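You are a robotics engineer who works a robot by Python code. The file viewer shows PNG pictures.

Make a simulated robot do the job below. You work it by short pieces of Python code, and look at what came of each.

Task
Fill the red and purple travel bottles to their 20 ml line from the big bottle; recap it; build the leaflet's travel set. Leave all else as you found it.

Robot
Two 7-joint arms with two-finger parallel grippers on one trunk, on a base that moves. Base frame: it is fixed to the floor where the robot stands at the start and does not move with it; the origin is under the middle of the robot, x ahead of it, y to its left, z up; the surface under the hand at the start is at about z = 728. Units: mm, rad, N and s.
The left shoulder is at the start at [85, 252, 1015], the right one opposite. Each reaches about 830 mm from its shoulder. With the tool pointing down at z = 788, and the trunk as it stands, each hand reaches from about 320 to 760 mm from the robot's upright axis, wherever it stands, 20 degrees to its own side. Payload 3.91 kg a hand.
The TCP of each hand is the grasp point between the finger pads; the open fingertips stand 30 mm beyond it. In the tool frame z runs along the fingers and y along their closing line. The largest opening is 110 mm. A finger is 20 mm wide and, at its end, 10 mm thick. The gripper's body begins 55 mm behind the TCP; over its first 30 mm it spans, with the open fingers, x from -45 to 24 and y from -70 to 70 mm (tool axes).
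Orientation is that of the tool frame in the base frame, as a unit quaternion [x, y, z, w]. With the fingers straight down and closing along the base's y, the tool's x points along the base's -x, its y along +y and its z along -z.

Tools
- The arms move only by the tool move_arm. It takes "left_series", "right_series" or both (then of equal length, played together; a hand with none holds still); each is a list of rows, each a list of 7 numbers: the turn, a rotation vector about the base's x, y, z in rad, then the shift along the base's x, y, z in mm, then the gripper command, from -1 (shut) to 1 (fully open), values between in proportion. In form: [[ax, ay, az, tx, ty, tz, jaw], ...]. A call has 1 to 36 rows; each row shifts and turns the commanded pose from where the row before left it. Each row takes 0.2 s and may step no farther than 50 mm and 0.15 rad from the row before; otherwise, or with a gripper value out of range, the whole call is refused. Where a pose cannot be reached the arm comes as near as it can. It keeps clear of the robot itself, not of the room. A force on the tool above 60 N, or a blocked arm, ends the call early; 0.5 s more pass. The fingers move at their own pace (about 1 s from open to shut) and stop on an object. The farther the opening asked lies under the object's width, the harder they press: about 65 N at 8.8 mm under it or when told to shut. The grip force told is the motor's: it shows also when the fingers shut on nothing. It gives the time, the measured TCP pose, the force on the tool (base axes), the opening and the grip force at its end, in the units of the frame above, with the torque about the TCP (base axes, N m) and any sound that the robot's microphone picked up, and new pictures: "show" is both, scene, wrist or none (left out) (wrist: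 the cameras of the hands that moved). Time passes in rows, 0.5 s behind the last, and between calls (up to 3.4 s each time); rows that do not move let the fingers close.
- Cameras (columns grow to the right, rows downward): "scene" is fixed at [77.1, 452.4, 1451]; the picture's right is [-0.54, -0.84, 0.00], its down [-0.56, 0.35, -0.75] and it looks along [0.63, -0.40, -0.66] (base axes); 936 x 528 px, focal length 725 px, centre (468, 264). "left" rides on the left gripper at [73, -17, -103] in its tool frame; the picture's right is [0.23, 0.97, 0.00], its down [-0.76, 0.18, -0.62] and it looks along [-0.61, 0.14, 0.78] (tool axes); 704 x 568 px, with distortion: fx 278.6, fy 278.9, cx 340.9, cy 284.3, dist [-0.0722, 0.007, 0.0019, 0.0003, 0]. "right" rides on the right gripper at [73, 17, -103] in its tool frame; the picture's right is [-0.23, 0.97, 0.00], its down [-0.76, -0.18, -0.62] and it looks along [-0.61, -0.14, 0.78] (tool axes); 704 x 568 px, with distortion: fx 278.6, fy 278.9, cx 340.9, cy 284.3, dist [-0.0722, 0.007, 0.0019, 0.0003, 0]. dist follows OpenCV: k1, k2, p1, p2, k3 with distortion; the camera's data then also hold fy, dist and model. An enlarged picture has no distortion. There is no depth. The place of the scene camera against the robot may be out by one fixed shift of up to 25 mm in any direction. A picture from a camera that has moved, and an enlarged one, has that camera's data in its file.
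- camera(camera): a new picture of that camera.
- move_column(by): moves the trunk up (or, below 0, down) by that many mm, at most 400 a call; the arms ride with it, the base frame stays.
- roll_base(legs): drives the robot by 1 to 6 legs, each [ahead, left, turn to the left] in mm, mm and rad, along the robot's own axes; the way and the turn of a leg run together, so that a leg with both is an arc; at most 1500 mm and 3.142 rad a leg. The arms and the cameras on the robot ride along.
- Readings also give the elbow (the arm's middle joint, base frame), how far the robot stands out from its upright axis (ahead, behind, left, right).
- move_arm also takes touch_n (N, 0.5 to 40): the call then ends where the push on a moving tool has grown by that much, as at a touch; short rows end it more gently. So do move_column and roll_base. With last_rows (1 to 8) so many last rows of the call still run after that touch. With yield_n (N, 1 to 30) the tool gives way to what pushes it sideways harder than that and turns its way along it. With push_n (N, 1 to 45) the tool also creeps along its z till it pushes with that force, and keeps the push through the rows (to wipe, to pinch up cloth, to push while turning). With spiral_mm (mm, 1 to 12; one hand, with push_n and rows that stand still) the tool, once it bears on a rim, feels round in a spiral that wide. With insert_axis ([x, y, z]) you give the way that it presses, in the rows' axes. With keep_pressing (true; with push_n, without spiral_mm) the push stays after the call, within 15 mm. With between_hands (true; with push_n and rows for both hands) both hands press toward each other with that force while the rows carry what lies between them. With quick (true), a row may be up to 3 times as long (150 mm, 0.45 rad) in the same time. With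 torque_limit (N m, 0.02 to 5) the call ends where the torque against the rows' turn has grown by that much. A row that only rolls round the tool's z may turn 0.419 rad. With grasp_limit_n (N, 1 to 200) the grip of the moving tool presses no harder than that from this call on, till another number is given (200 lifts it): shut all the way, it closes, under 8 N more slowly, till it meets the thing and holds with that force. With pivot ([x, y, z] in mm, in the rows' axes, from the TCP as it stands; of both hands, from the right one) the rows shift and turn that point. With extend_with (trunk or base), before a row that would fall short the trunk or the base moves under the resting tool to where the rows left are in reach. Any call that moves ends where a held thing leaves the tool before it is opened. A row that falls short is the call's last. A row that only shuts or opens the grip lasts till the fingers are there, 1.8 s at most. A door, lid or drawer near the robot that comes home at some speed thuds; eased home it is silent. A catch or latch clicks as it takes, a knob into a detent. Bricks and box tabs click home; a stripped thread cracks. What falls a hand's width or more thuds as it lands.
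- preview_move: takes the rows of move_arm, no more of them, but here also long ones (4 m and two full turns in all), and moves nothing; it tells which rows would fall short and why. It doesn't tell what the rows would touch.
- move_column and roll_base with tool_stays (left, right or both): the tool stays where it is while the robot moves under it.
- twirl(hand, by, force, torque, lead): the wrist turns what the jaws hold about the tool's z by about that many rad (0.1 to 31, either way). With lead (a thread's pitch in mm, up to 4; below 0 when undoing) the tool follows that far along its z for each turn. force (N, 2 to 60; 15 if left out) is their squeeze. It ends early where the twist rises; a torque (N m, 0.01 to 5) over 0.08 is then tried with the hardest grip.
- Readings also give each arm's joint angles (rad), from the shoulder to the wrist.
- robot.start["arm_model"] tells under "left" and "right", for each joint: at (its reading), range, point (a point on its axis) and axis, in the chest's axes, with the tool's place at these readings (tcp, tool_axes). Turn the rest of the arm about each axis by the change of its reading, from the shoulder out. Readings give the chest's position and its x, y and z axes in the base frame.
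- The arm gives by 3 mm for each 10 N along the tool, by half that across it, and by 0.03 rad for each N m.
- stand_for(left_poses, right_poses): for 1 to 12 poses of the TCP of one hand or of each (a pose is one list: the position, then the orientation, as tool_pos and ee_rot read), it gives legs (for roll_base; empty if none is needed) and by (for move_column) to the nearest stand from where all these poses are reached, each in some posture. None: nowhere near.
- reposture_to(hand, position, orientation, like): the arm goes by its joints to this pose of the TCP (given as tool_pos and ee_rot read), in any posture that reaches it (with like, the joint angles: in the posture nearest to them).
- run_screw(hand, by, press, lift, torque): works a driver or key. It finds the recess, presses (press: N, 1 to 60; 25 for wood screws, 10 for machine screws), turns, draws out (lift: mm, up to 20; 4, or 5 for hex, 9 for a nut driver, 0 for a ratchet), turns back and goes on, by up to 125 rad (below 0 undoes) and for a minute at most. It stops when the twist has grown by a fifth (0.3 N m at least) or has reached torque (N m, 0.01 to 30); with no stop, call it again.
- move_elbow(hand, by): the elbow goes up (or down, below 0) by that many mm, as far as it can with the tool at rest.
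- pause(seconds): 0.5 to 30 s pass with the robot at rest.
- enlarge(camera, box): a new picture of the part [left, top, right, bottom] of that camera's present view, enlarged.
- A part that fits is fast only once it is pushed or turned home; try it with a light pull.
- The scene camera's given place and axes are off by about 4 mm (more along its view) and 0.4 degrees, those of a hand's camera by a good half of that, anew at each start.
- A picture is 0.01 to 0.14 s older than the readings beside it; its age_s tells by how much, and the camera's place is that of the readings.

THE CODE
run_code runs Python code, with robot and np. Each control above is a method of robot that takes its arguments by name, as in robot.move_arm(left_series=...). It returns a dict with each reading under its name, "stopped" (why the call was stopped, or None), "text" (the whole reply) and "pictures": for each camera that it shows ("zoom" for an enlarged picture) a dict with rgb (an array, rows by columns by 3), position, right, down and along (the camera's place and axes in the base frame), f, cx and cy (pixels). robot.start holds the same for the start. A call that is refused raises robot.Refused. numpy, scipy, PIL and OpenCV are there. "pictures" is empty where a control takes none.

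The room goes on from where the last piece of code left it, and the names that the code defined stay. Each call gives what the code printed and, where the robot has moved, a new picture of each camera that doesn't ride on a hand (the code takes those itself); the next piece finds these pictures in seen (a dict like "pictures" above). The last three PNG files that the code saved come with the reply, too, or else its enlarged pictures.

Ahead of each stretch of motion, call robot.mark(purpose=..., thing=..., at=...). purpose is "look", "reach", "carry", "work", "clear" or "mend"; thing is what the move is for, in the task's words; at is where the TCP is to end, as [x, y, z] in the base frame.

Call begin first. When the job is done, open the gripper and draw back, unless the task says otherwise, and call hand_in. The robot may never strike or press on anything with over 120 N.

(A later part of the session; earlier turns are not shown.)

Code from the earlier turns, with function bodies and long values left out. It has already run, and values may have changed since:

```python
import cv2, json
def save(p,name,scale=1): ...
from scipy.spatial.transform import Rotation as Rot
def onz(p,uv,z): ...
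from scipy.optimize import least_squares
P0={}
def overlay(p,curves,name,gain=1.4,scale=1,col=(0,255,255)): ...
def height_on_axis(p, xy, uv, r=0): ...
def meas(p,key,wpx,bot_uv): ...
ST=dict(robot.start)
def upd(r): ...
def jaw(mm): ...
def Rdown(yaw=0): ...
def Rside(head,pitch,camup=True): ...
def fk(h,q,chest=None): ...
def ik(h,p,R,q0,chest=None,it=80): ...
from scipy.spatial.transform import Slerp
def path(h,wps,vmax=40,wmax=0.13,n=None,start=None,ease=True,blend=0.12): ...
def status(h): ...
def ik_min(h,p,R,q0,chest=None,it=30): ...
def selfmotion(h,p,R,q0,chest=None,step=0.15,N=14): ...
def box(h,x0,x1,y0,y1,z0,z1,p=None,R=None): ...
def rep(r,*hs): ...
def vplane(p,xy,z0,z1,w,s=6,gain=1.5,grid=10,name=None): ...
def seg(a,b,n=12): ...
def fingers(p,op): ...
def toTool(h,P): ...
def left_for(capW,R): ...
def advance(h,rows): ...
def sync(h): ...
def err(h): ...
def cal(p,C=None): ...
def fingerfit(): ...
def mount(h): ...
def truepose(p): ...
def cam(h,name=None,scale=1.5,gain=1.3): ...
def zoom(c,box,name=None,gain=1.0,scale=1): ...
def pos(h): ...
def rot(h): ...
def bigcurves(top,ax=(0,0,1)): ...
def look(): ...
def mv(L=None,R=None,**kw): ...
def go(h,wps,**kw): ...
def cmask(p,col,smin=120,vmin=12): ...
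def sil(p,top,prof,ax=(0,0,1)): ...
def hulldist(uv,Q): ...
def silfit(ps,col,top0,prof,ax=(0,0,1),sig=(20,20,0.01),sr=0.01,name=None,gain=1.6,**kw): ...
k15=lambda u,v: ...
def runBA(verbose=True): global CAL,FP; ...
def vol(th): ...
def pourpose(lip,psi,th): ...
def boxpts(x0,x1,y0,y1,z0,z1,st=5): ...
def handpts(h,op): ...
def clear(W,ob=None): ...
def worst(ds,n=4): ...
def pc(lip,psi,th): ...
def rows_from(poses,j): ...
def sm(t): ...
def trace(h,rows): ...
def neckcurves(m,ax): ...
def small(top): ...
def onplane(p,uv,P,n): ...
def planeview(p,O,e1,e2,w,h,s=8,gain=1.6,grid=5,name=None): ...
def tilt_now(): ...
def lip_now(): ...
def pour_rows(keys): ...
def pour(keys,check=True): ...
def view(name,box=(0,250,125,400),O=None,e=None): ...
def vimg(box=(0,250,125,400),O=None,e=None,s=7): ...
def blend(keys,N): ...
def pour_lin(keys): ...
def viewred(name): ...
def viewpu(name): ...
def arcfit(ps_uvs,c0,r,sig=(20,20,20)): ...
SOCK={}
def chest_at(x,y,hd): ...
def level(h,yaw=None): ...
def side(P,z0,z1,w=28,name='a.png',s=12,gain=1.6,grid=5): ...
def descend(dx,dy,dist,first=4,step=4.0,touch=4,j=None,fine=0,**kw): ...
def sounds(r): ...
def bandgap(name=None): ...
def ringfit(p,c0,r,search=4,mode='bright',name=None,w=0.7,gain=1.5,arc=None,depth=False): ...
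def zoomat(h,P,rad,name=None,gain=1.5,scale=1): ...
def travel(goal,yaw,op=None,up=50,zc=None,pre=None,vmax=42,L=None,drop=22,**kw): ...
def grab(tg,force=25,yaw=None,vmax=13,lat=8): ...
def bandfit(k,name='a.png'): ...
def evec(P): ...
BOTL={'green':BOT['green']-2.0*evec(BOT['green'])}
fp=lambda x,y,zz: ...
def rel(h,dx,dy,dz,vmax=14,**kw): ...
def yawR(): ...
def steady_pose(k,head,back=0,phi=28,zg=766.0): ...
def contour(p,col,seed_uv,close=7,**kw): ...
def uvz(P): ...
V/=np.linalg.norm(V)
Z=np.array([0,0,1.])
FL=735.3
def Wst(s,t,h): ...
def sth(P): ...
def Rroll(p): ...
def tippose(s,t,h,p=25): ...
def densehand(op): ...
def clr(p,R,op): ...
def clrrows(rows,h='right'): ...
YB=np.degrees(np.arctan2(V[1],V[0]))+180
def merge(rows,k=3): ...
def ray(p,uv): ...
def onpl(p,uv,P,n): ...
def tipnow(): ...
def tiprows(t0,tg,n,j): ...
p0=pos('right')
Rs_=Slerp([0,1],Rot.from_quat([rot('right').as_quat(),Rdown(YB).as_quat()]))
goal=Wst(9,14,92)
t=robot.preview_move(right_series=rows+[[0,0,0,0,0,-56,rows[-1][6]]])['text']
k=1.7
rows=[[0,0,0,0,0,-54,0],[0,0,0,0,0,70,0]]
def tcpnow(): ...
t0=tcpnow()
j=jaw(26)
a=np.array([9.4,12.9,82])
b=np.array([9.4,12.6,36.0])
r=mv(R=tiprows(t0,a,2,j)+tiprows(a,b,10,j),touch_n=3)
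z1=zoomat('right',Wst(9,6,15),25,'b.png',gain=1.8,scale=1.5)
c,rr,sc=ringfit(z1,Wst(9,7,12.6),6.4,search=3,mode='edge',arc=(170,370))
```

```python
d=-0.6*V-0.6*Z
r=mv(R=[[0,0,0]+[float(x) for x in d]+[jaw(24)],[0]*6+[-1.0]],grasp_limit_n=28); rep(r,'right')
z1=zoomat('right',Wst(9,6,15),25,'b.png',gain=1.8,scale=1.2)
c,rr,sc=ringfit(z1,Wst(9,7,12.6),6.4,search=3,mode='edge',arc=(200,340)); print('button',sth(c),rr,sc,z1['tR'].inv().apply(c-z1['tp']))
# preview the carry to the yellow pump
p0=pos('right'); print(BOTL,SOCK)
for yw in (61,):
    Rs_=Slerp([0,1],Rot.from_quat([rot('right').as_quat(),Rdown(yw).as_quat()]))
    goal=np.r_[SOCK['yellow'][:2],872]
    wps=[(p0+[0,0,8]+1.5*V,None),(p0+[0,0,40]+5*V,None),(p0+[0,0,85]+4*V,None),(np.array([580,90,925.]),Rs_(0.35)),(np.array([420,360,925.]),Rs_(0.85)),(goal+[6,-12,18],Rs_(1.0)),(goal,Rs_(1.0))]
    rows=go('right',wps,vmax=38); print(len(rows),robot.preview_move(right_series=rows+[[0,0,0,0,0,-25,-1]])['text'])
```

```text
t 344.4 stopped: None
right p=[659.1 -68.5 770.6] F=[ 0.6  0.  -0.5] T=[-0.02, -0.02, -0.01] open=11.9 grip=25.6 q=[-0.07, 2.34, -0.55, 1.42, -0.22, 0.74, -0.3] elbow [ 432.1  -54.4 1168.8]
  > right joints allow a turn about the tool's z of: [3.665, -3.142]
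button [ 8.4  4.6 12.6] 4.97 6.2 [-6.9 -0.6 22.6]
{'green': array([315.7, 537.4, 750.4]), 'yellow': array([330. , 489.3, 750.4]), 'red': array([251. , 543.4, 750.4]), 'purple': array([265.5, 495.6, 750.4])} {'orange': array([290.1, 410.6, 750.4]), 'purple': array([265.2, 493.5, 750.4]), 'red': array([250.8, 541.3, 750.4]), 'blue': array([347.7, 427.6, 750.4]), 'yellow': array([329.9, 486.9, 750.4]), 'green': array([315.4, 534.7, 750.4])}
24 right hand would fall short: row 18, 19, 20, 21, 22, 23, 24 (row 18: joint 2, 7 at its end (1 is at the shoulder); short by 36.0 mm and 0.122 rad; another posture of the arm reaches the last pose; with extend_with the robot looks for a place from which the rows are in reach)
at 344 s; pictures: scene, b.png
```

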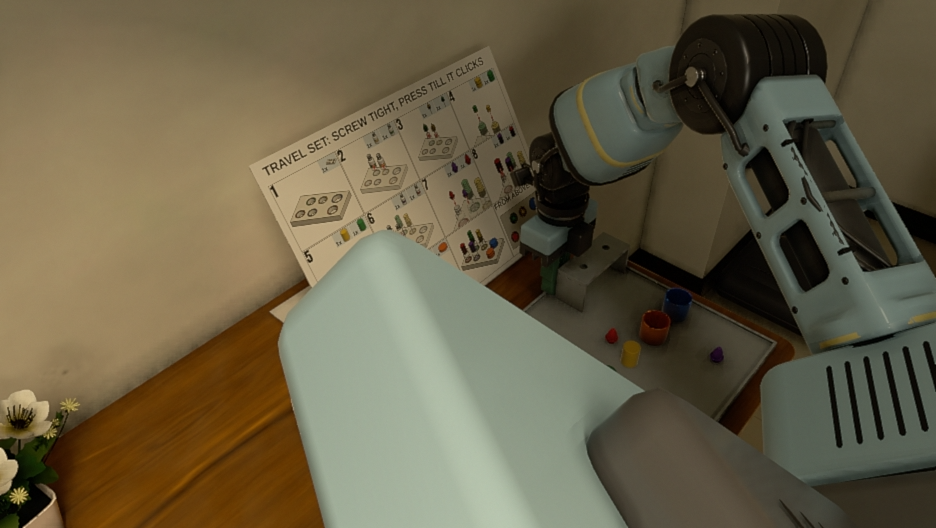

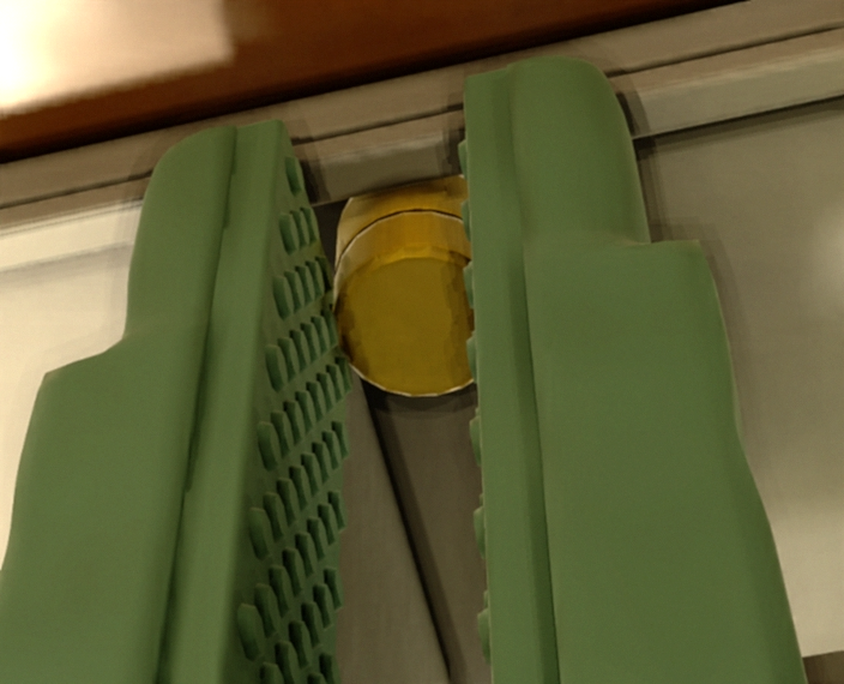

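```python
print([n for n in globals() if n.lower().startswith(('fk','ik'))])
AM=robot.start['arm_model']['right']
def fkR(q,full=False):
    P=[np.array(x,float) for x in AM['point']]; A=[np.array(x,float) for x in AM['axis']]
    tcp=np.array(AM['tcp'],float); M=np.array(AM['tool_axes'],float)
    for i in range(7):
        R=Rot.from_rotvec(A[i]/np.linalg.norm(A[i])*(q[i]-AM['at'][i])); o=P[i].copy()
        for k in range(i+1,7): P[k]=o+R.apply(P[k]-o); A[k]=R.apply(A[k])
        tcp=o+R.apply(tcp-o); M=R.apply(M)
    C=np.array(ST['chest axes']); c=np.array(ST['chest position'])
    out=c+tcp@C,Rot.from_matrix((M@C).T)
    return out+([c+p@C for p in P],) if full else out
q0=np.array(ST['right_joint angles']); p,R=fkR(q0); print(p,pos('right'),(R*rot('right').inv()).magnitude())
lo,hi=np.array(AM['range']).T
def ikR(p,R,qs,w=0.02):
    def f(q): a,b=fkR(q); return np.r_[(a-p)/100,(b*R.inv()).as_rotvec(),w*(q-qs)]
    return least_squares(f,np.clip(qs,lo+.01,hi-.01),bounds=(lo,hi)).x
def show(qa,qb,n=10):
    for s_ in np.linspace(0,1,n+1):
        p,R,J=fkR(qa+(qb-qa)*s_,True); print(round(s_,2),np.round(p),'z axis',np.round(R.apply([0,0,1]),2),'elbow',np.round(J[3]),'wrist',np.round(J[5]),worst([clr(p,R,13)],2))
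A_=np.array([610,-40,900.]); qa=ikR(A_,Rdown(YB),q0); 
B_=np.array([345,470,915.]); qb=ikR(B_,Rdown(61),np.array([2.13,0.25,-1.42,1.4,1.49,-1.71,0.87])); print(qa.round(2),qb.round(2)); show(qa,qb)
```

```text
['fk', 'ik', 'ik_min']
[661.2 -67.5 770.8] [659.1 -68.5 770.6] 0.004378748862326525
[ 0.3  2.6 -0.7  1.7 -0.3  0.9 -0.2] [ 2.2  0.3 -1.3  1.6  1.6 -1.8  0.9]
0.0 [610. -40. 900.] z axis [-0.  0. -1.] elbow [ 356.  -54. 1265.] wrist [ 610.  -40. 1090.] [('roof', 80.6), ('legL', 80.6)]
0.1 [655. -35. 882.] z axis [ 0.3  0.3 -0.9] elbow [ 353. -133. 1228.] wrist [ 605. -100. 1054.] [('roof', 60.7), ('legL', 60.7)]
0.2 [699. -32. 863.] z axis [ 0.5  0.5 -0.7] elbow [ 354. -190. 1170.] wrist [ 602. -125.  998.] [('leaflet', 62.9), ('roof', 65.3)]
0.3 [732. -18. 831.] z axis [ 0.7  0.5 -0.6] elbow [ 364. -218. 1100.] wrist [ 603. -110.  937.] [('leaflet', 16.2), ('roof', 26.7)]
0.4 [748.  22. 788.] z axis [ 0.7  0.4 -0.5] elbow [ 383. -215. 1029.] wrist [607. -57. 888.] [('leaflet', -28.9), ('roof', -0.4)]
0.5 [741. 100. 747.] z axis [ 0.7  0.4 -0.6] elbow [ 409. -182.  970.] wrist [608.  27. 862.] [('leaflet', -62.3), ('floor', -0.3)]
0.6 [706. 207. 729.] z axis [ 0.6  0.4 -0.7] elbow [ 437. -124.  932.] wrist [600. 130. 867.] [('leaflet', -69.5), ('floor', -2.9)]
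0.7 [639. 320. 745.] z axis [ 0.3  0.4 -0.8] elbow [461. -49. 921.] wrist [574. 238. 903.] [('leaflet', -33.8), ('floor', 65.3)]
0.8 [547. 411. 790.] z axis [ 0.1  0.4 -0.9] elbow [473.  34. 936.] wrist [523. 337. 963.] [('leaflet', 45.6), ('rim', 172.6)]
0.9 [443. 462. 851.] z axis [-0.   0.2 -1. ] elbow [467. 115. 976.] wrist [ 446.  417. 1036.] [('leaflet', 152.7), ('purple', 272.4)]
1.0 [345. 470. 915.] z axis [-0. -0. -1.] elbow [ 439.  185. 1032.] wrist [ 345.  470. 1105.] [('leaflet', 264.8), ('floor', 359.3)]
at 344 s; pictures: none, as the robot has not moved
```

```python
def summ(qa,qb):
    T=[fkR(qa+(qb-qa)*s_,True) for s_ in np.linspace(0,1,21)]; P=np.array([t[0] for t in T]); a,b=P[0],P[-1]
    s_=np.clip((P-a)@(b-a)/max((b-a)@(b-a),1e-6),0,1); dev=np.linalg.norm(P-(a+s_[:,None]*(b-a)),axis=1).max()
    return 'sink %.0f dev %.0f len %.0f'%(min(a[2],b[2])-P[:,2].min(),dev,np.linalg.norm(np.diff(P,axis=0),axis=1).sum()),worst([clr(t[0],t[1],13) for t in T],2)
for A_,ya in [((560,-40,950),YB),((520,-40,980),YB),((520,-40,950),160)]:
    qa=ikR(np.array(A_,float),Rdown(ya),q0)
    for B_,yb,qs in [((520,-20,950),61,[2.06,1.99,-1.48,2.13,1.6,-1.53,0.1]),((480,100,950),61,[2.0,1.4,-1.4,2.1,1.6,-1.6,0.4]),((480,100,950),61,[1.5,1.6,-1.0,2.1,1.2,-1.3,0.4]),((420,280,950),61,[1.9,0.8,-1.3,1.9,1.5,-1.7,0.7]),((345,470,915),61,[1.7,0.4,-0.9,1.5,1.1,-1.5,0.87])]:
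        qb=ikR(np.array(B_,float),Rdown(yb),np.array(qs)); print(A_,ya,B_,qa.round(1),qb.round(1),summ(qa,qb))
# plain rows in the present posture, other yaws
p0=pos('right'); goal=np.r_[SOCK['yellow'][:2],872]
for yw in (130,160,196,241):
    f=lambda s_: Rdown(YB+(yw-YB)*s_)
    for via in ([(580,90,925),(420,360,925)],[(500,-60,900),(400,200,900)]):
        wps=[(p0+[0,0,8]+1.5*V,None),(p0+[0,0,40]+5*V,None),(p0+[0,0,85]+4*V,None),(np.array(via[0],float),f(0.35)),(np.array(via[1],float),f(0.85)),(goal+[6,-12,18],f(1)),(goal,f(1))]
        rows=go('right',wps,vmax=38); print(yw,len(rows),robot.preview_move(right_series=rows+[[0,0,0,0,0,-25,-1]])['text'][:170])
```

```text
(560, -40, 950) 196.0791723714293 (520, -20, 950) [ 0.6  2.6 -0.7  1.8 -0.5  1.   0. ] [ 2.2  1.8 -1.2  2.   1.7 -1.9 -0. ] ('sink 13 dev 193 len 554', [('roof', 115.3), ('legL', 115.3)])
(560, -40, 950) 196.0791723714293 (480, 100, 950) [ 0.6  2.6 -0.7  1.8 -0.5  1.   0. ] [ 2.2  1.5 -1.2  2.1  1.8 -1.9  0.4] ('sink 28 dev 163 len 510', [('red', 85.7), ('purple', 93.2)])
(560, -40, 950) 196.0791723714293 (480, 100, 950) [ 0.6  2.6 -0.7  1.8 -0.5  1.   0. ] [ 1.8  1.4 -0.8  2.1  1.8 -2.   0.4] ('sink 18 dev 184 len 515', [('red', 95.4), ('purple', 101.3)])
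(560, -40, 950) 196.0791723714293 (420, 280, 950) [ 0.6  2.6 -0.7  1.8 -0.5  1.   0. ] [ 2.2  0.9 -1.2  2.   1.7 -1.9  0.8] ('sink 61 dev 204 len 633', [('leaflet', 43.4), ('red', 67.6)])
(560, -40, 950) 196.0791723714293 (345, 470, 915) [ 0.6  2.6 -0.7  1.8 -0.5  1.   0. ] [ 2.   0.3 -1.1  1.6  1.4 -2.   0.9] ('sink 107 dev 288 len 903', [('leaflet', -48.8), ('purple', 30.9)])
(520, -40, 980) 196.0791723714293 (520, -20, 950) [ 0.8  2.6 -0.6  2.  -0.7  1.1  0.2] [ 2.2  1.8 -1.2  2.   1.7 -1.9 -0. ] ('sink 6 dev 211 len 594', [('roof', 127.8), ('legL', 127.8)])
(520, -40, 980) 196.0791723714293 (480, 100, 950) [ 0.8  2.6 -0.6  2.  -0.7  1.1  0.2] [ 2.2  1.5 -1.2  2.1  1.8 -1.9  0.4] ('sink 15 dev 194 len 550', [('red', 100.3), ('purple', 104.2)])
(520, -40, 980) 196.0791723714293 (480, 100, 950) [ 0.8  2.6 -0.6  2.  -0.7  1.1  0.2] [ 1.8  1.4 -0.8  2.1  1.8 -2.   0.4] ('sink 8 dev 212 len 565', [('red', 109.5), ('purple', 110.0)])
(520, -40, 980) 196.0791723714293 (420, 280, 950) [ 0.8  2.6 -0.6  2.  -0.7  1.1  0.2] [ 2.2  0.9 -1.2  2.   1.7 -1.9  0.8] ('sink 32 dev 225 len 652', [('leaflet', 71.3), ('purple', 104.9)])
(520, -40, 980) 196.0791723714293 (345, 470, 915) [ 0.8  2.6 -0.6  2.  -0.7  1.1  0.2] [ 2.   0.3 -1.1  1.6  1.4 -2.   0.9] ('sink 59 dev 302 len 907', [('leaflet', -21.6), ('purple', 69.8)])
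(520, -40, 950) 160 (520, -20, 950) [ 0.8  2.6 -0.7  2.  -0.7  1.   0.8] [ 2.2  1.8 -1.2  2.   1.7 -1.9 -0. ] ('sink 9 dev 214 len 573', [('roof', 122.2), ('legL', 122.2)])
(520, -40, 950) 160 (480, 100, 950) [ 0.8  2.6 -0.7  2.  -0.7  1.   0.8] [ 2.2  1.5 -1.2  2.1  1.8 -1.9  0.4] ('sink 20 dev 192 len 528', [('red', 93.9), ('purple', 98.4)])
(520, -40, 950) 160 (480, 100, 950) [ 0.8  2.6 -0.7  2.  -0.7  1.   0.8] [ 1.8  1.4 -0.8  2.1  1.8 -2.   0.4] ('sink 12 dev 208 len 541', [('red', 103.8), ('purple', 107.1)])
(520, -40, 950) 160 (420, 280, 950) [ 0.8  2.6 -0.7  2.  -0.7  1.   0.8] [ 2.2  0.9 -1.2  2.   1.7 -1.9  0.8] ('sink 43 dev 218 len 635', [('leaflet', 65.5), ('red', 91.9)])
(520, -40, 950) 160 (345, 470, 915) [ 0.8  2.6 -0.7  2.  -0.7  1.   0.8] [ 2.   0.3 -1.1  1.6  1.4 -2.   0.9] ('sink 74 dev 294 len 891', [('leaflet', -25.2), ('purple', 47.5)])
130 22 right hand would fall short: row 18, 19, 20, 21, 22 (row 18: joint 2 at its end (1 is at the shoulder); short by 9.0 mm and 0.017 rad; another posture of the arm reaches 
130 24 right hand would fall short: row 20, 21, 22, 23, 24 (row 20: joint 2 at its end (1 is at the shoulder); short by 9.0 mm and 0.0 rad; another posture of the arm reaches th
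160 22 right hand would fall short: row 18, 19, 20, 21, 22 (row 18: joint 2 at its end (1 is at the shoulder); short by 9.0 mm and 0.0 rad; another posture of the arm reaches th
160 24 right hand would fall short: row 20, 21, 22, 23, 24 (row 20: joint 2 at its end (1 is at the shoulder); short by 8.0 mm and 0.0 rad; another posture of the arm reaches th
196 22 right hand would fall short: row 18, 19, 20, 21, 22 (row 18: joint 2 at its end (1 is at the shoulder); short by 10.0 mm and 0.0 rad; another posture of the arm reaches t
196 24 right hand would fall short: row 20, 21, 22, 23, 24 (row 20: joint 2 at its end (1 is at the shoulder); short by 8.0 mm and 0.0 rad; another posture of the arm reaches th
241 22 right hand would fall short: row 18, 19, 20, 21, 22 (row 18: joint 2 at its end (1 is at the shoulder); short by 10.0 mm and 0.017 rad; another posture of the arm reaches
241 24 right hand would fall short: row 20, 21, 22, 23, 24 (row 20: joint 2 at its end (1 is at the shoulder); short by 9.0 mm and 0.0 rad; another posture of the arm reaches th
at 344 s; pictures: scene
```

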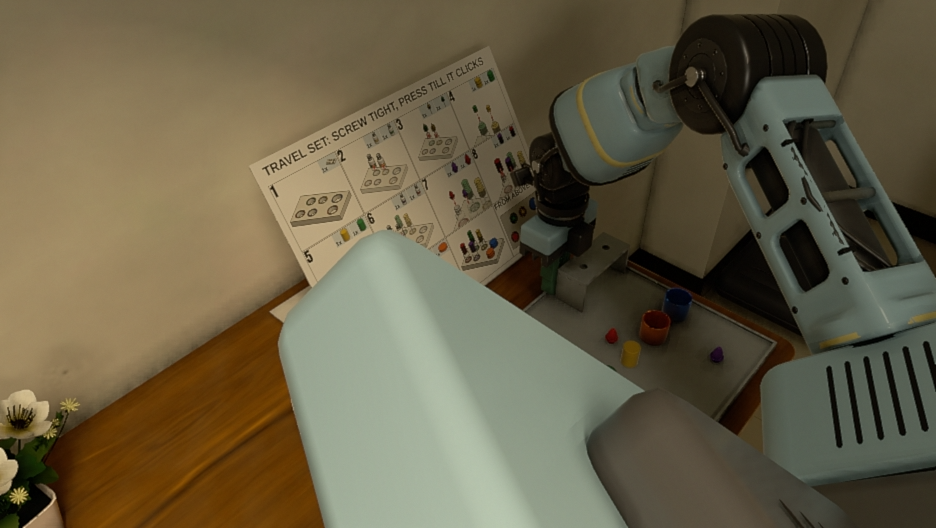

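```python
robot.mark(purpose="carry",thing="yellow button",at=[330,487,860])
p0=pos('right')
rows=go('right',[(p0+[0,0,8]+1.5*V,None),(p0+[0,0,35]+5*V,None),(p0+[0,0,80]+3*V,None),(np.array([570,-45,935.]),None)],vmax=28)
print(clrrows(rows)); t=robot.preview_move(right_series=rows)['text']; assert 'every row' in t,t
r=mv(R=rows); rep(r,'right')
qa=np.array(ST['right_joint angles']); B_=np.array([480,100,935.]); qb=ikR(B_,Rdown(61),np.array([2.1,1.4,-1.4,2.1,1.6,-1.6,0.4]))
print(qb.round(2),summ(qa,qb))
z=zoom('right',[270,180,410,290],'a.png',1.8)
```

```text
[('roof', 1.4), ('legL', 1.6), ('rim', 4.5), ('floor', 5.2), ('legR', 48.1), ('leaflet', 55.3)]
t 346.7 stopped: None
right p=[571.5 -44.2 936.3] F=[ 0.4  0.6 -0.6] T=[0.01, 0.03, 0.01] open=11.9 grip=25.2 q=[0.7, 2.4, -0.6, 1.81, -0.75, 1.08, 0.18] elbow [ 308.9 -150.9 1254.1]
  > right joints allow a turn about the tool's z of: [2.967, -3.491]
[ 2.2  1.5 -1.3  2.1  1.8 -1.9  0.4] ('sink 16 dev 178 len 524', [('red', 82.7), ('purple', 87.3)])
at 347 s; pictures: scene, a.png
```

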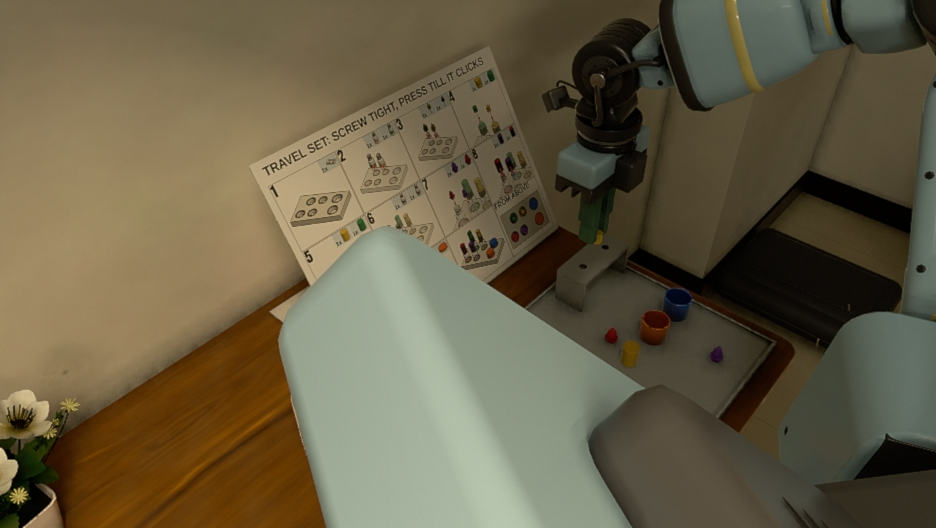

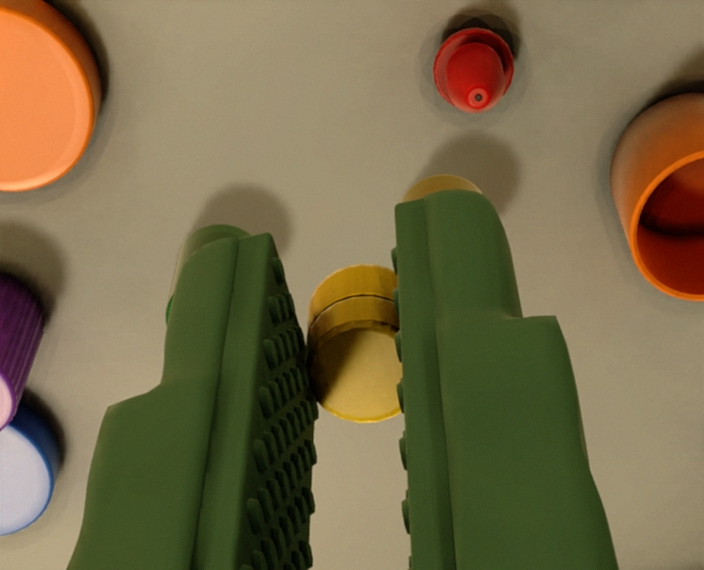

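```python
r=upd(robot.reposture_to(hand='right',position=[float(x) for x in B_],orientation=[float(x) for x in Rdown(61).as_quat()],like=[float(x) for x in qb])); look(); rep(r,'right')
if r['stopped'] is None and ST['right_opening']>10:
    goal=np.r_[SOCK['yellow'][:2],869]+Rdown(61).apply([5.2,0,0])
    rows=go('right',[(np.array([400,310,920.]),Rdown(61)),(goal+[5,-12,16],Rdown(61)),(goal,Rdown(61))],vmax=42)
    t=robot.preview_move(right_series=rows)['text']; assert 'every row' in t,t
    r=mv(R=rows); rep(r,'right')
    zl,e,im=side(np.r_[BOTL['yellow'][:2],830],808,850,w=18,name='a.png',s=18); print(e,rot('right').inv().apply(e))
    z=zoomat('right',np.r_[SOCK['yellow'][:2],824],18,'b.png',gain=1.8)
    zl2,e2,im=side(np.r_[BOTL['green'][:2],830],800,845,w=18,name='c.png',s=12)
```

```text
Traceback (most recent call last):
  File "code128", line 1, in <module>
    r=upd(robot.reposture_to(hand='right',position=[float(x) for x in B_],orientation=[float(x) for x in Rdown(61).as_quat()],like=[float(x) for x in qb])); look(); rep(r,'right')
          ~~~~~~~~~~~~~~~~~~^^^^^^^^^^^^^^^^^^^^^^^^^^^^^^^^^^^^^^^^^^^^^^^^^^^^^^^^^^^^^^^^^^^^^^^^^^^^^^^^^^^^^^^^^^^^^^^^^^^^^^^^^^^^^^^^^^^^^^^^^^^^^^
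Refused: it found no way there; nothing moved
at 347 s; pictures: scene
```

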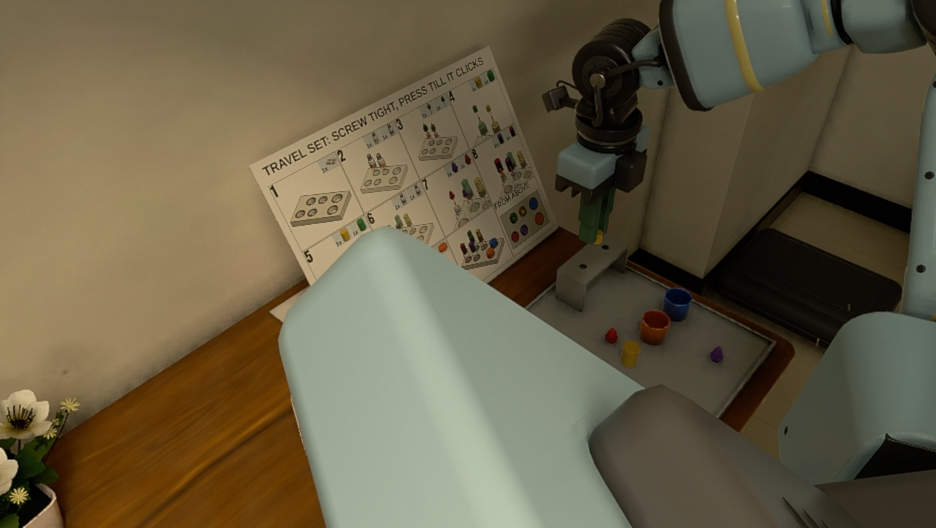

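```python
qa=np.array(ST['right_joint angles']); C_=[]
for B in [(520,60,920),(560,60,920),(560,120,920),(520,160,920),(560,180,930),(600,60,930)]:
    for yb in (61,100,130):
        for qs in ([2.1,1.4,-1.4,2.0,1.6,-1.6,0.2],[1.6,1.5,-0.8,1.9,1.4,-1.5,0.2],[1.0,1.7,-0.3,1.9,1.0,-1.2,0.2]):
            q=ikR(np.array(B,float),Rdown(yb),np.array(qs)-np.r_[np.zeros(6),np.radians(yb-61)],w=0.01)
            T=[fkR(qa+(q-qa)*s_) for s_ in np.linspace(0,1,15)]; P=np.array([t[0] for t in T]); a,b=P[0],P[-1]
            s_=np.clip((P-a)@(b-a)/((b-a)@(b-a)),0,1); dev=np.linalg.norm(P-(a+s_[:,None]*(b-a)),axis=1).max()
            tilt=max(np.degrees(np.arccos(-t[1].apply([0,0,1])[2])) for t in T)
            C_.append((dev,min(a[2],b[2])-P[:,2].min(),tilt,B,yb,q,np.linalg.norm(b-B)))
C_.sort(key=lambda c:c[0])
for c in C_[:22]: print('dev %.0f sink %.0f tilt %.0f'%c[:3],c[3],c[4],np.round(c[5],2).tolist(),round(c[6],1))
```

```text
dev 178 sink 11 tilt 78 (520, 60, 920) 130 [2.2, 1.58, -1.29, 2.04, 1.71, -1.84, -1.05] 0.0
dev 178 sink 11 tilt 78 (520, 60, 920) 100 [2.2, 1.58, -1.29, 2.04, 1.71, -1.84, -0.52] 0.0
dev 178 sink 11 tilt 78 (520, 60, 920) 61 [2.2, 1.58, -1.29, 2.04, 1.71, -1.84, 0.16] 0.0
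dev 184 sink 26 tilt 78 (520, 160, 920) 61 [2.23, 1.29, -1.34, 1.95, 1.69, -1.82, 0.36] 0.0
dev 184 sink 26 tilt 78 (520, 160, 920) 100 [2.23, 1.29, -1.34, 1.95, 1.69, -1.82, -0.32] 0.0
dev 184 sink 26 tilt 78 (520, 160, 920) 130 [2.23, 1.29, -1.34, 1.95, 1.69, -1.82, -0.85] 0.0
dev 192 sink 24 tilt 79 (560, 120, 920) 61 [2.22, 1.37, -1.33, 1.85, 1.66, -1.84, 0.17] 0.0
dev 192 sink 24 tilt 79 (560, 120, 920) 100 [2.22, 1.37, -1.33, 1.85, 1.66, -1.84, -0.51] 0.0
dev 192 sink 24 tilt 79 (560, 120, 920) 130 [2.22, 1.37, -1.33, 1.85, 1.66, -1.84, -1.03] 0.0
dev 192 sink 14 tilt 79 (560, 60, 920) 61 [2.2, 1.52, -1.31, 1.89, 1.66, -1.84, 0.06] 0.0
dev 192 sink 14 tilt 79 (560, 60, 920) 100 [2.2, 1.52, -1.31, 1.89, 1.66, -1.84, -0.63] 0.0
dev 192 sink 14 tilt 79 (560, 60, 920) 130 [2.2, 1.52, -1.31, 1.89, 1.66, -1.84, -1.15] 0.0
dev 198 sink 36 tilt 79 (560, 180, 930) 61 [2.26, 1.2, -1.36, 1.76, 1.66, -1.85, 0.26] 0.0
dev 198 sink 36 tilt 79 (560, 180, 930) 100 [2.26, 1.2, -1.36, 1.76, 1.66, -1.85, -0.42] 0.0
dev 198 sink 36 tilt 79 (560, 180, 930) 130 [2.26, 1.2, -1.36, 1.76, 1.66, -1.85, -0.94] 0.0
dev 201 sink 0 tilt 71 (600, 60, 930) 61 [0.42, 1.94, 0.17, 1.71, 1.93, -1.49, -0.13] 0.0
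dev 201 sink 0 tilt 71 (600, 60, 930) 100 [0.42, 1.94, 0.17, 1.71, 1.93, -1.49, -0.81] 0.0
dev 201 sink 0 tilt 71 (600, 60, 930) 130 [0.42, 1.94, 0.17, 1.71, 1.93, -1.49, -1.33] 0.0
dev 204 sink 4 tilt 77 (520, 60, 920) 130 [1.65, 1.59, -0.75, 2.04, 1.72, -1.83, -1.05] 0.0
dev 204 sink 4 tilt 77 (520, 60, 920) 100 [1.65, 1.59, -0.75, 2.04, 1.72, -1.83, -0.52] 0.0
dev 204 sink 4 tilt 77 (520, 60, 920) 61 [1.65, 1.59, -0.75, 2.04, 1.72, -1.83, 0.16] 0.0
dev 204 sink 18 tilt 80 (520, 160, 920) 61 [1.82, 1.23, -0.84, 1.95, 1.6, -1.98, 0.37] 0.0
at 347 s; pictures: none, as the robot has not moved
```

```python
C_=[]
for B in [(520,60,920),(480,150,920),(440,250,925),(400,330,925),(360,420,925)]:
    for qs in ([2.1,1.2,-1.4,2.0,-1.5,1.7,0.4],[1.6,1.2,-0.8,1.9,-1.5,1.7,0.4],[1.0,1.2,-0.3,1.9,-1.5,1.7,0.4]):
        q=ikR(np.array(B,float),Rdown(230),np.array(qs),w=0.01)
        T=[fkR(qa+(q-qa)*s_) for s_ in np.linspace(0,1,15)]
        tilt=max(np.degrees(np.arccos(-t[1].apply([0,0,1])[2])) for t in T)
        print(B,np.round(q,2).tolist(),summ(qa,q),round(tilt))
```

```text
(520, 60, 920) [2.2, 1.58, -1.29, 2.04, -1.43, 1.84, 0.35] ('sink 43 dev 73 len 219', [('oc_y', 83.4), ('oc_g', 84.5)]) 14
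(520, 60, 920) [1.65, 1.59, -0.75, 2.04, -1.43, 1.83, 0.35] ('sink 25 dev 48 len 163', [('red', 89.7), ('cap_pu', 100.4)]) 10
(520, 60, 920) [1.12, 1.62, -0.24, 2.04, -1.41, 1.79, 0.34] ('sink 16 dev 28 len 134', [('red', 90.6), ('cap_pu', 107.2)]) 9
(480, 150, 920) [2.22, 1.35, -1.31, 2.11, -1.4, 1.82, 0.66] ('sink 63 dev 85 len 306', [('cap_pu', 55.3), ('oc_g', 63.9)]) 19
(480, 150, 920) [1.75, 1.27, -0.76, 2.11, -1.47, 1.97, 0.68] ('sink 50 dev 70 len 272', [('cap_pu', 68.3), ('red', 77.1)]) 16
(480, 150, 920) [1.68, 1.25, -0.67, 2.11, -1.49, 2.01, 0.68] ('sink 49 dev 68 len 268', [('cap_pu', 69.4), ('red', 77.3)]) 16
(440, 250, 925) [2.26, 1.03, -1.35, 2.05, -1.4, 1.81, 0.91] ('sink 90 dev 102 len 417', [('cap_pu', 32.3), ('oc_g', 50.3)]) 25
(440, 250, 925) [1.94, 0.96, -0.95, 2.05, -1.5, 2.01, 0.94] ('sink 85 dev 96 len 402', [('cap_pu', 38.6), ('oc_g', 56.8)]) 23
(440, 250, 925) [1.94, 0.96, -0.95, 2.05, -1.5, 2.01, 0.94] ('sink 85 dev 96 len 402', [('cap_pu', 38.6), ('oc_g', 56.8)]) 23
(400, 330, 925) [2.28, 0.77, -1.39, 1.94, -1.41, 1.78, 1.07] ('sink 110 dev 118 len 516', [('cap_pu', 19.4), ('red', 35.6)]) 29
(400, 330, 925) [2.01, 0.7, -1.04, 1.94, -1.54, 2.01, 1.09] ('sink 109 dev 117 len 509', [('cap_pu', 19.1), ('red', 40.2)]) 27
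(400, 330, 925) [2.01, 0.7, -1.04, 1.94, -1.54, 2.01, 1.09] ('sink 109 dev 117 len 509', [('cap_pu', 19.1), ('red', 40.2)]) 27
(360, 420, 925) [2.29, 0.48, -1.41, 1.72, -1.44, 1.76, 1.13] ('sink 133 dev 142 len 637', [('red', 4.3), ('purple', 8.6)]) 33
(360, 420, 925) [2.04, 0.41, -1.09, 1.72, -1.64, 2.01, 1.14] ('sink 137 dev 145 len 637', [('purple', 8.4), ('red', 9.2)]) 29
(360, 420, 925) [2.04, 0.41, -1.09, 1.72, -1.64, 2.01, 1.14] ('sink 137 dev 145 len 637', [('purple', 8.4), ('red', 9.2)]) 29
at 347 s; pictures: none, as the robot has not moved
```

```python
B_=np.array([520,60,930.]); qb=ikR(B_,Rdown(215),np.array([1.9,1.58,-1.0,2.04,-1.43,1.84,0.55]),w=0.01); print(qb.round(2),summ(qa,qb))
r=upd(robot.reposture_to(hand='right',position=[float(x) for x in B_],orientation=[float(x) for x in Rdown(215).as_quat()],like=[float(x) for x in qb])); look(); rep(r,'right')
YH=241
if r['stopped'] is None and ST['right_opening']>10:
    goal=np.r_[SOCK['yellow'][:2],869]+Rdown(YH).apply([5.2,0,0])
    rows=go('right',[(np.array([410,300,920.]),Rdown(232)),(goal+[5,-12,16],Rdown(YH)),(goal,Rdown(YH))],vmax=42)
    t=robot.preview_move(right_series=rows+[[0,0,0,0,0,-30,-1]])['text']; assert 'every row' in t,t
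    r=mv(R=rows); rep(r,'right')
    zl,e,im=side(np.r_[BOTL['yellow'][:2],830],808,850,w=18,name='a.png',s=18); print(e,rot('right').inv().apply(e))
    z=zoomat('right',np.r_[SOCK['yellow'][:2],824],18,'b.png',gain=1.8)
    zl2,e2,im=side(np.r_[BOTL['green'][:2],830],800,845,w=18,name='c.png',s=12)
```

```text
[ 1.9  1.6 -1.   2.  -1.4  1.9  0.6] ('sink 37 dev 58 len 184', [('red', 95.4), ('cap_pu', 100.4)])
t 349.7 stopped: None
right p=[519.6  58.4 929.4] F=[ 0.4 -0.5  0.5] T=[0.02, -0.04, 0.02] open=11.9 grip=25.2 q=[1.73, 1.57, -0.78, 2.03, -1.42, 1.88, 0.62] elbow [ 393.4 -204.6 1021.8]
t 352.6 stopped: None
right p=[331.  493.9 868.4] F=[-0.1 -0.5 -0.1] T=[-0.02, -0.02, -0.01] open=11.9 grip=25.4 q=[2.18, 0.26, -1.44, 1.5, -1.58, 1.7, 0.92] elbow [ 428.7  201.8 1019.6]
  > right joints allow a turn about the tool's z of: [2.094, -3.84]
[-0.6 -0.8  0. ] [-1.  -0.1 -0. ]
at 353 s; pictures: scene, a.png, b.png, c.png
```

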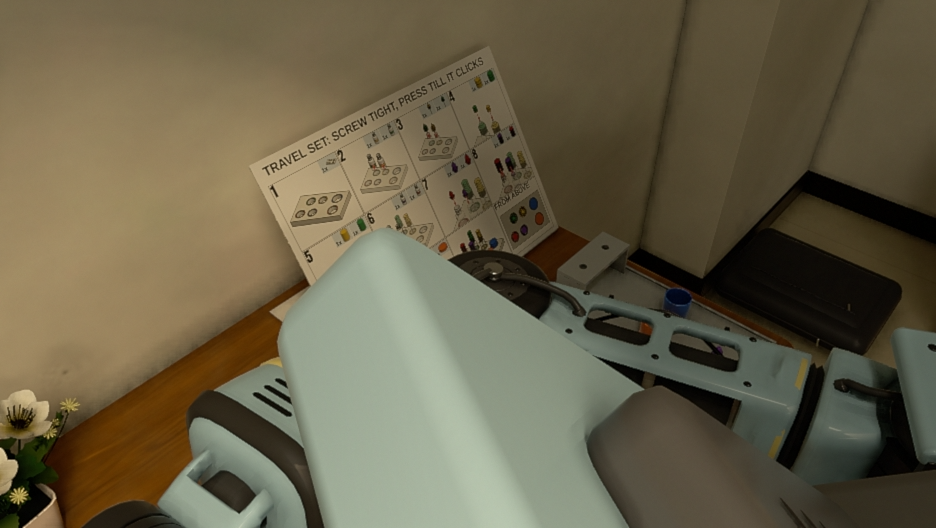

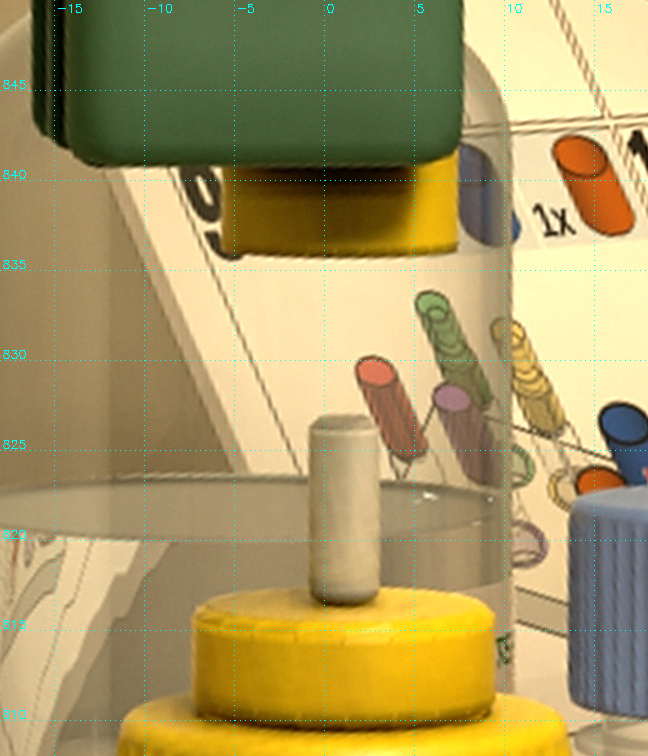

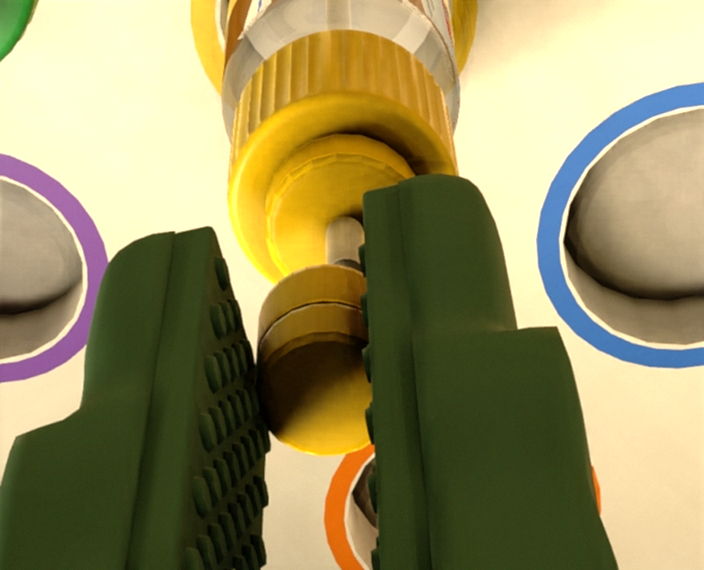

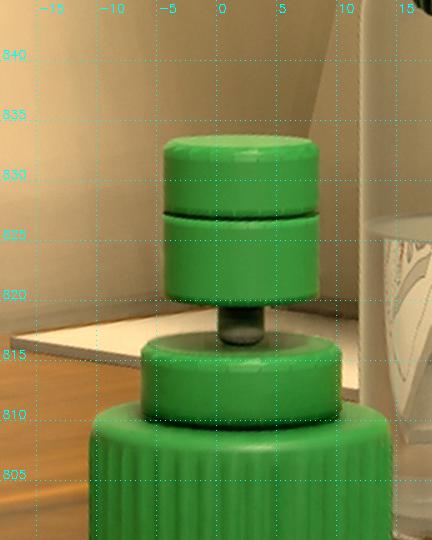

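```python
r=rel('right',-0.6,1.9,6.5)
rep(r,'right')
zl,e,im=side(np.r_[BOTL['yellow'][:2],830],808,850,w=18,name='a.png',s=18)
z=zoomat('right',np.r_[SOCK['yellow'][:2],824],18,'b.png',gain=1.8)
```

```text
t 353.5 stopped: None
right p=[333.3 491.1 861.7] F=[ 0.  -0.6  0.3] T=[-0.02, 0.02, -0.01] open=11.9 grip=24.6 q=[2.17, 0.27, -1.45, 1.51, -1.59, 1.69, 0.92] elbow [ 430.5  201.3 1018.6]
  > right joints allow a turn about the tool's z of: [2.094, -3.84]
at 354 s; pictures: scene, a.png, b.png
```

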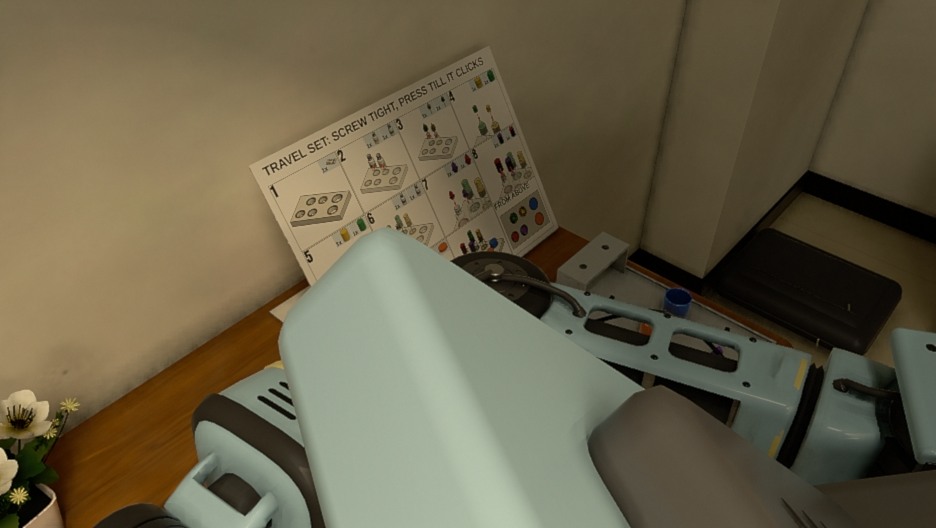

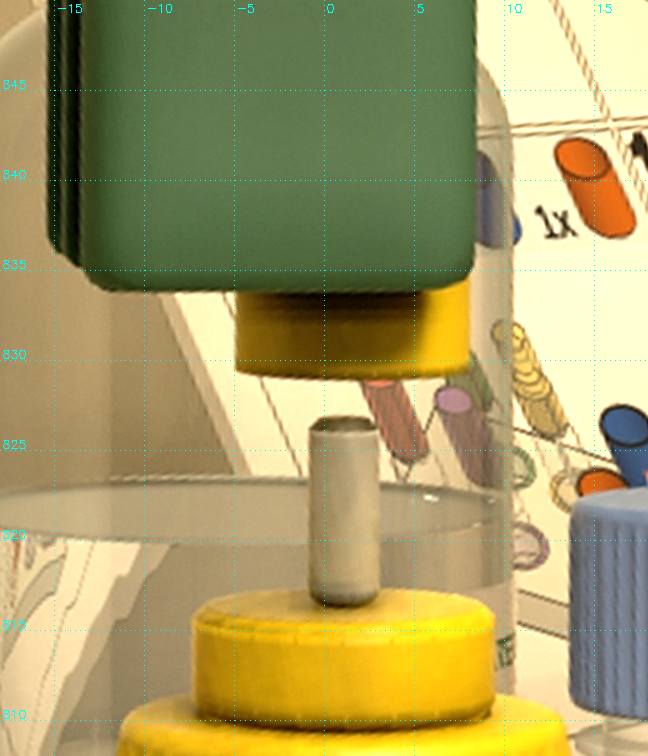

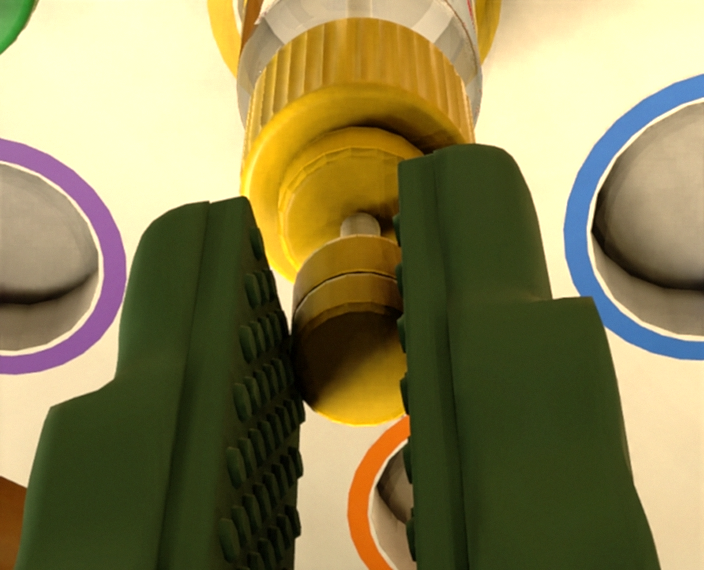

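```python
robot.mark(purpose="work",thing="yellow button",at=[333,491,851])
r=descend(0.35,0.1,12,first=2,step=2,touch=4,fine=6)
rep(r,'right')
zl,e,im=side(np.r_[BOTL['yellow'][:2],830],808,850,w=18,name='a.png',s=18)
```

```text
went down 8.8 | F [-0.3  0.4  0.6] | stopped in row 8 (right hand): the force | ['heard: snap']
t 355.9 stopped: stopped in row 8 (right hand): the force on the tool changed by as much as was asked; the commanded pose now lies on the row's line, as far along as the tool got
right p=[333.1 492.  852.9] F=[-0.3  0.4  0.6] T=[-0.04, 0.0, 0.02] open=11.9 grip=25.2 q=[2.15, 0.27, -1.45, 1.51, -1.6, 1.68, 0.92] elbow [ 429.3  200.  1012.3]
  > right joints allow a turn about the tool's z of: [2.094, -3.84]
  > heard: snap
  > stopped in row 8 (right hand): the force on the tool changed by as much as was asked; the commanded pose now lies on the row's line, as far along as the tool got
at 356 s; pictures: scene, a.png
```

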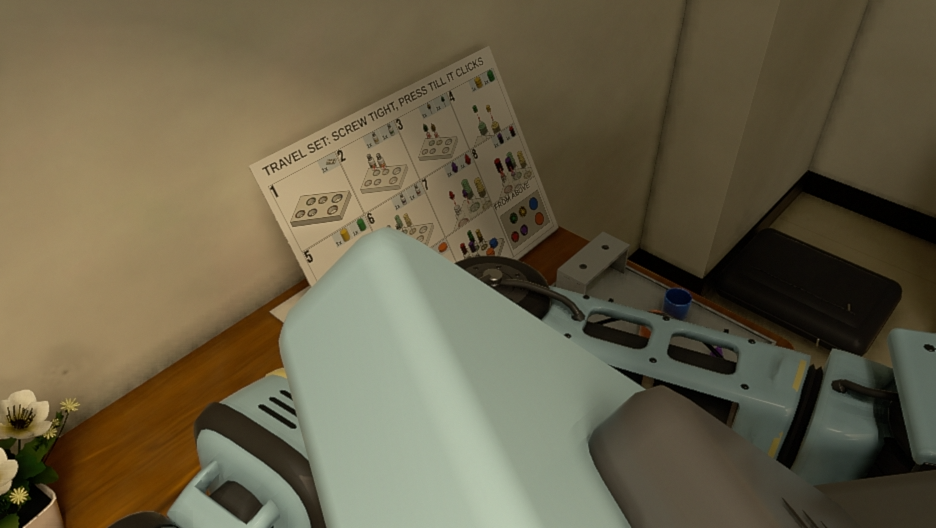

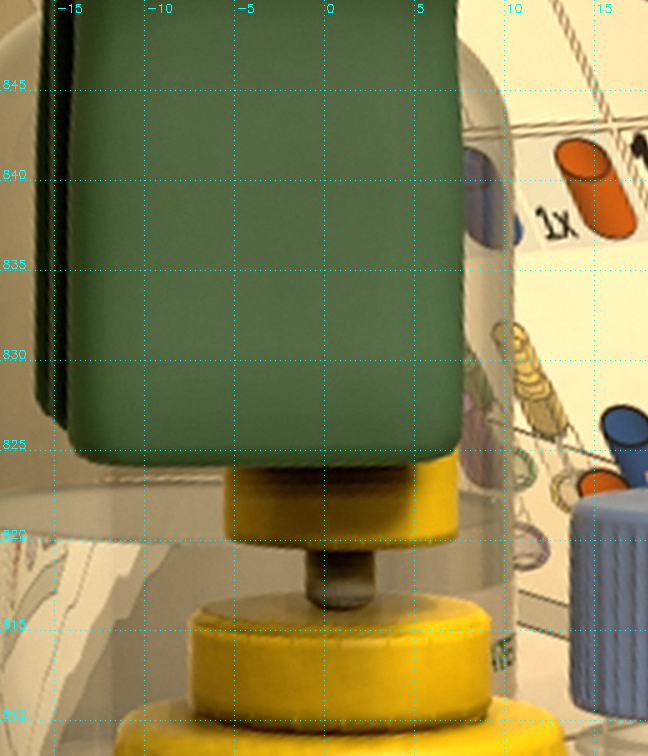

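```python
def pullcheck(k,z0,z1,up=3.2,name='c.png'):
    P=np.r_[BOTL[k][:2],(z0+z1)/2]
    _,_,a=side(P,z0,z1,w=20,name=None,s=12)
    r=mv(R=[[0,0,0,0,0,up/2,-1.]]*2); print('pull',status('right'),sounds(r))
    _,_,b=side(P,z0,z1,w=20,name=None,s=12)
    save(np.hstack([a,b]),name)
    return a,b
a,b=pullcheck('yellow',790,835)
def vshift(a,b,r0,r1,c0=100,c1=380):
    A=cv2.cvtColor(a,cv2.COLOR_RGB2GRAY).astype(np.float32); B=cv2.cvtColor(b,cv2.COLOR_RGB2GRAY).astype(np.float32)
    return min((np.mean(np.abs(a[r0:r1,c0:c1].astype(float)-b[r0-d:r1-d,c0:c1])),d/12) for d in range(0,60))
print(vshift(a,b,230,420,130,370))
```

```text
pull right p=[332.7 491.7 856.5] F=[-0.2  0.3 -0.5] T=[0.03, 0.02, 0.03] open=11.9 grip=24.6 q=[2.16, 0.27, -1.45, 1.51, -1.6, 1.68, 0.92] []
(np.float64(5.540182748538012), 2.9166666666666665)
at 357 s; pictures: scene, c.png
```

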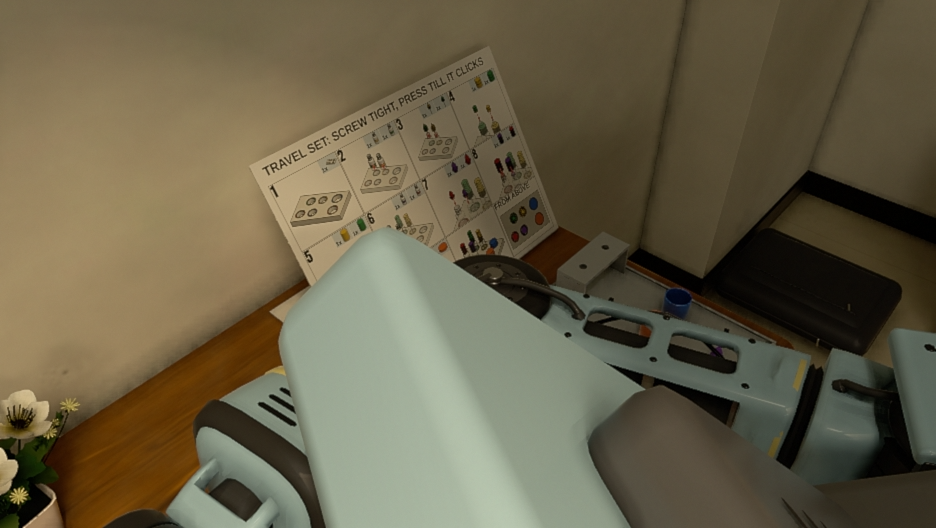

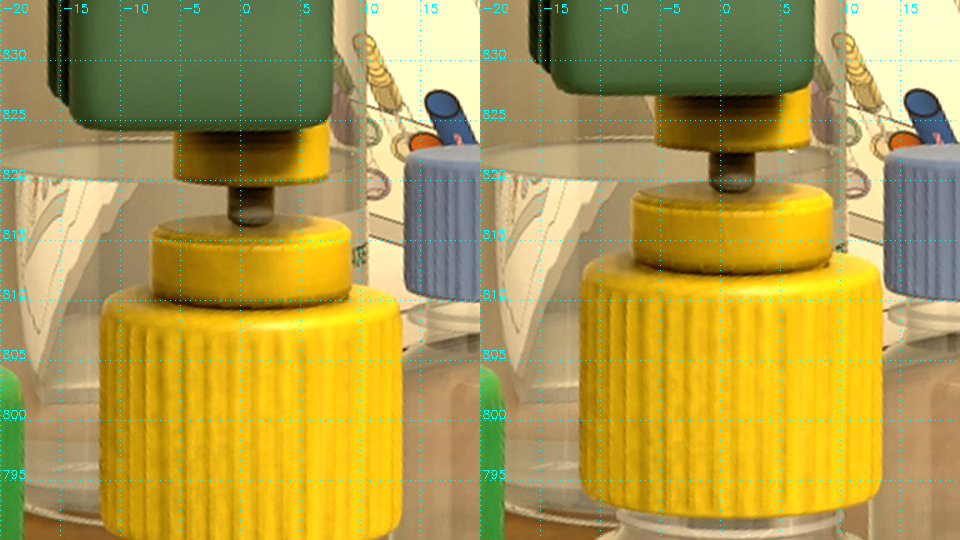

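```python
robot.mark(purpose="clear",thing="yellow button",at=[333,492,853])
r=mv(R=[[0,0,0,0,0,-3.0,-1.],[0]*6+[jaw(30)]])
g=np.array(P0['oc_grn'])
robot.mark(purpose="reach",thing="green overcap",at=[float(g[0]),float(g[1]),779])
r=travel(g+[0,0,42],225,op=34,up=40,zc=900,drop=45)
rep(r,'right')
z1=zoomat('right',g,22,'b.png',gain=1.8)
c,rr,sc=ringfit(z1,g-[0,0,0.7],10.9,search=5,mode='edge',name='a.png'); print(c,rr,sc,toTool('right',c))
```

```text
t 361.3 stopped: None
right p=[484.9 -14.1 801.3] F=[ 0.1 -0.3  0.1] T=[0.0, -0.02, 0.0] open=33.9 grip=0.1 q=[1.99, 1.88, -1.5, 2.21, -1.59, 1.44, 0.29] elbow [ 312.9 -266.3 1033.1]
  > right joints allow a turn about the tool's z of: [2.618, -3.316]
[484.9 -15.  762. ] 11.14 7.4 [-0.6  0.7 39.3]
at 361 s; pictures: scene, b.png, a.png
```

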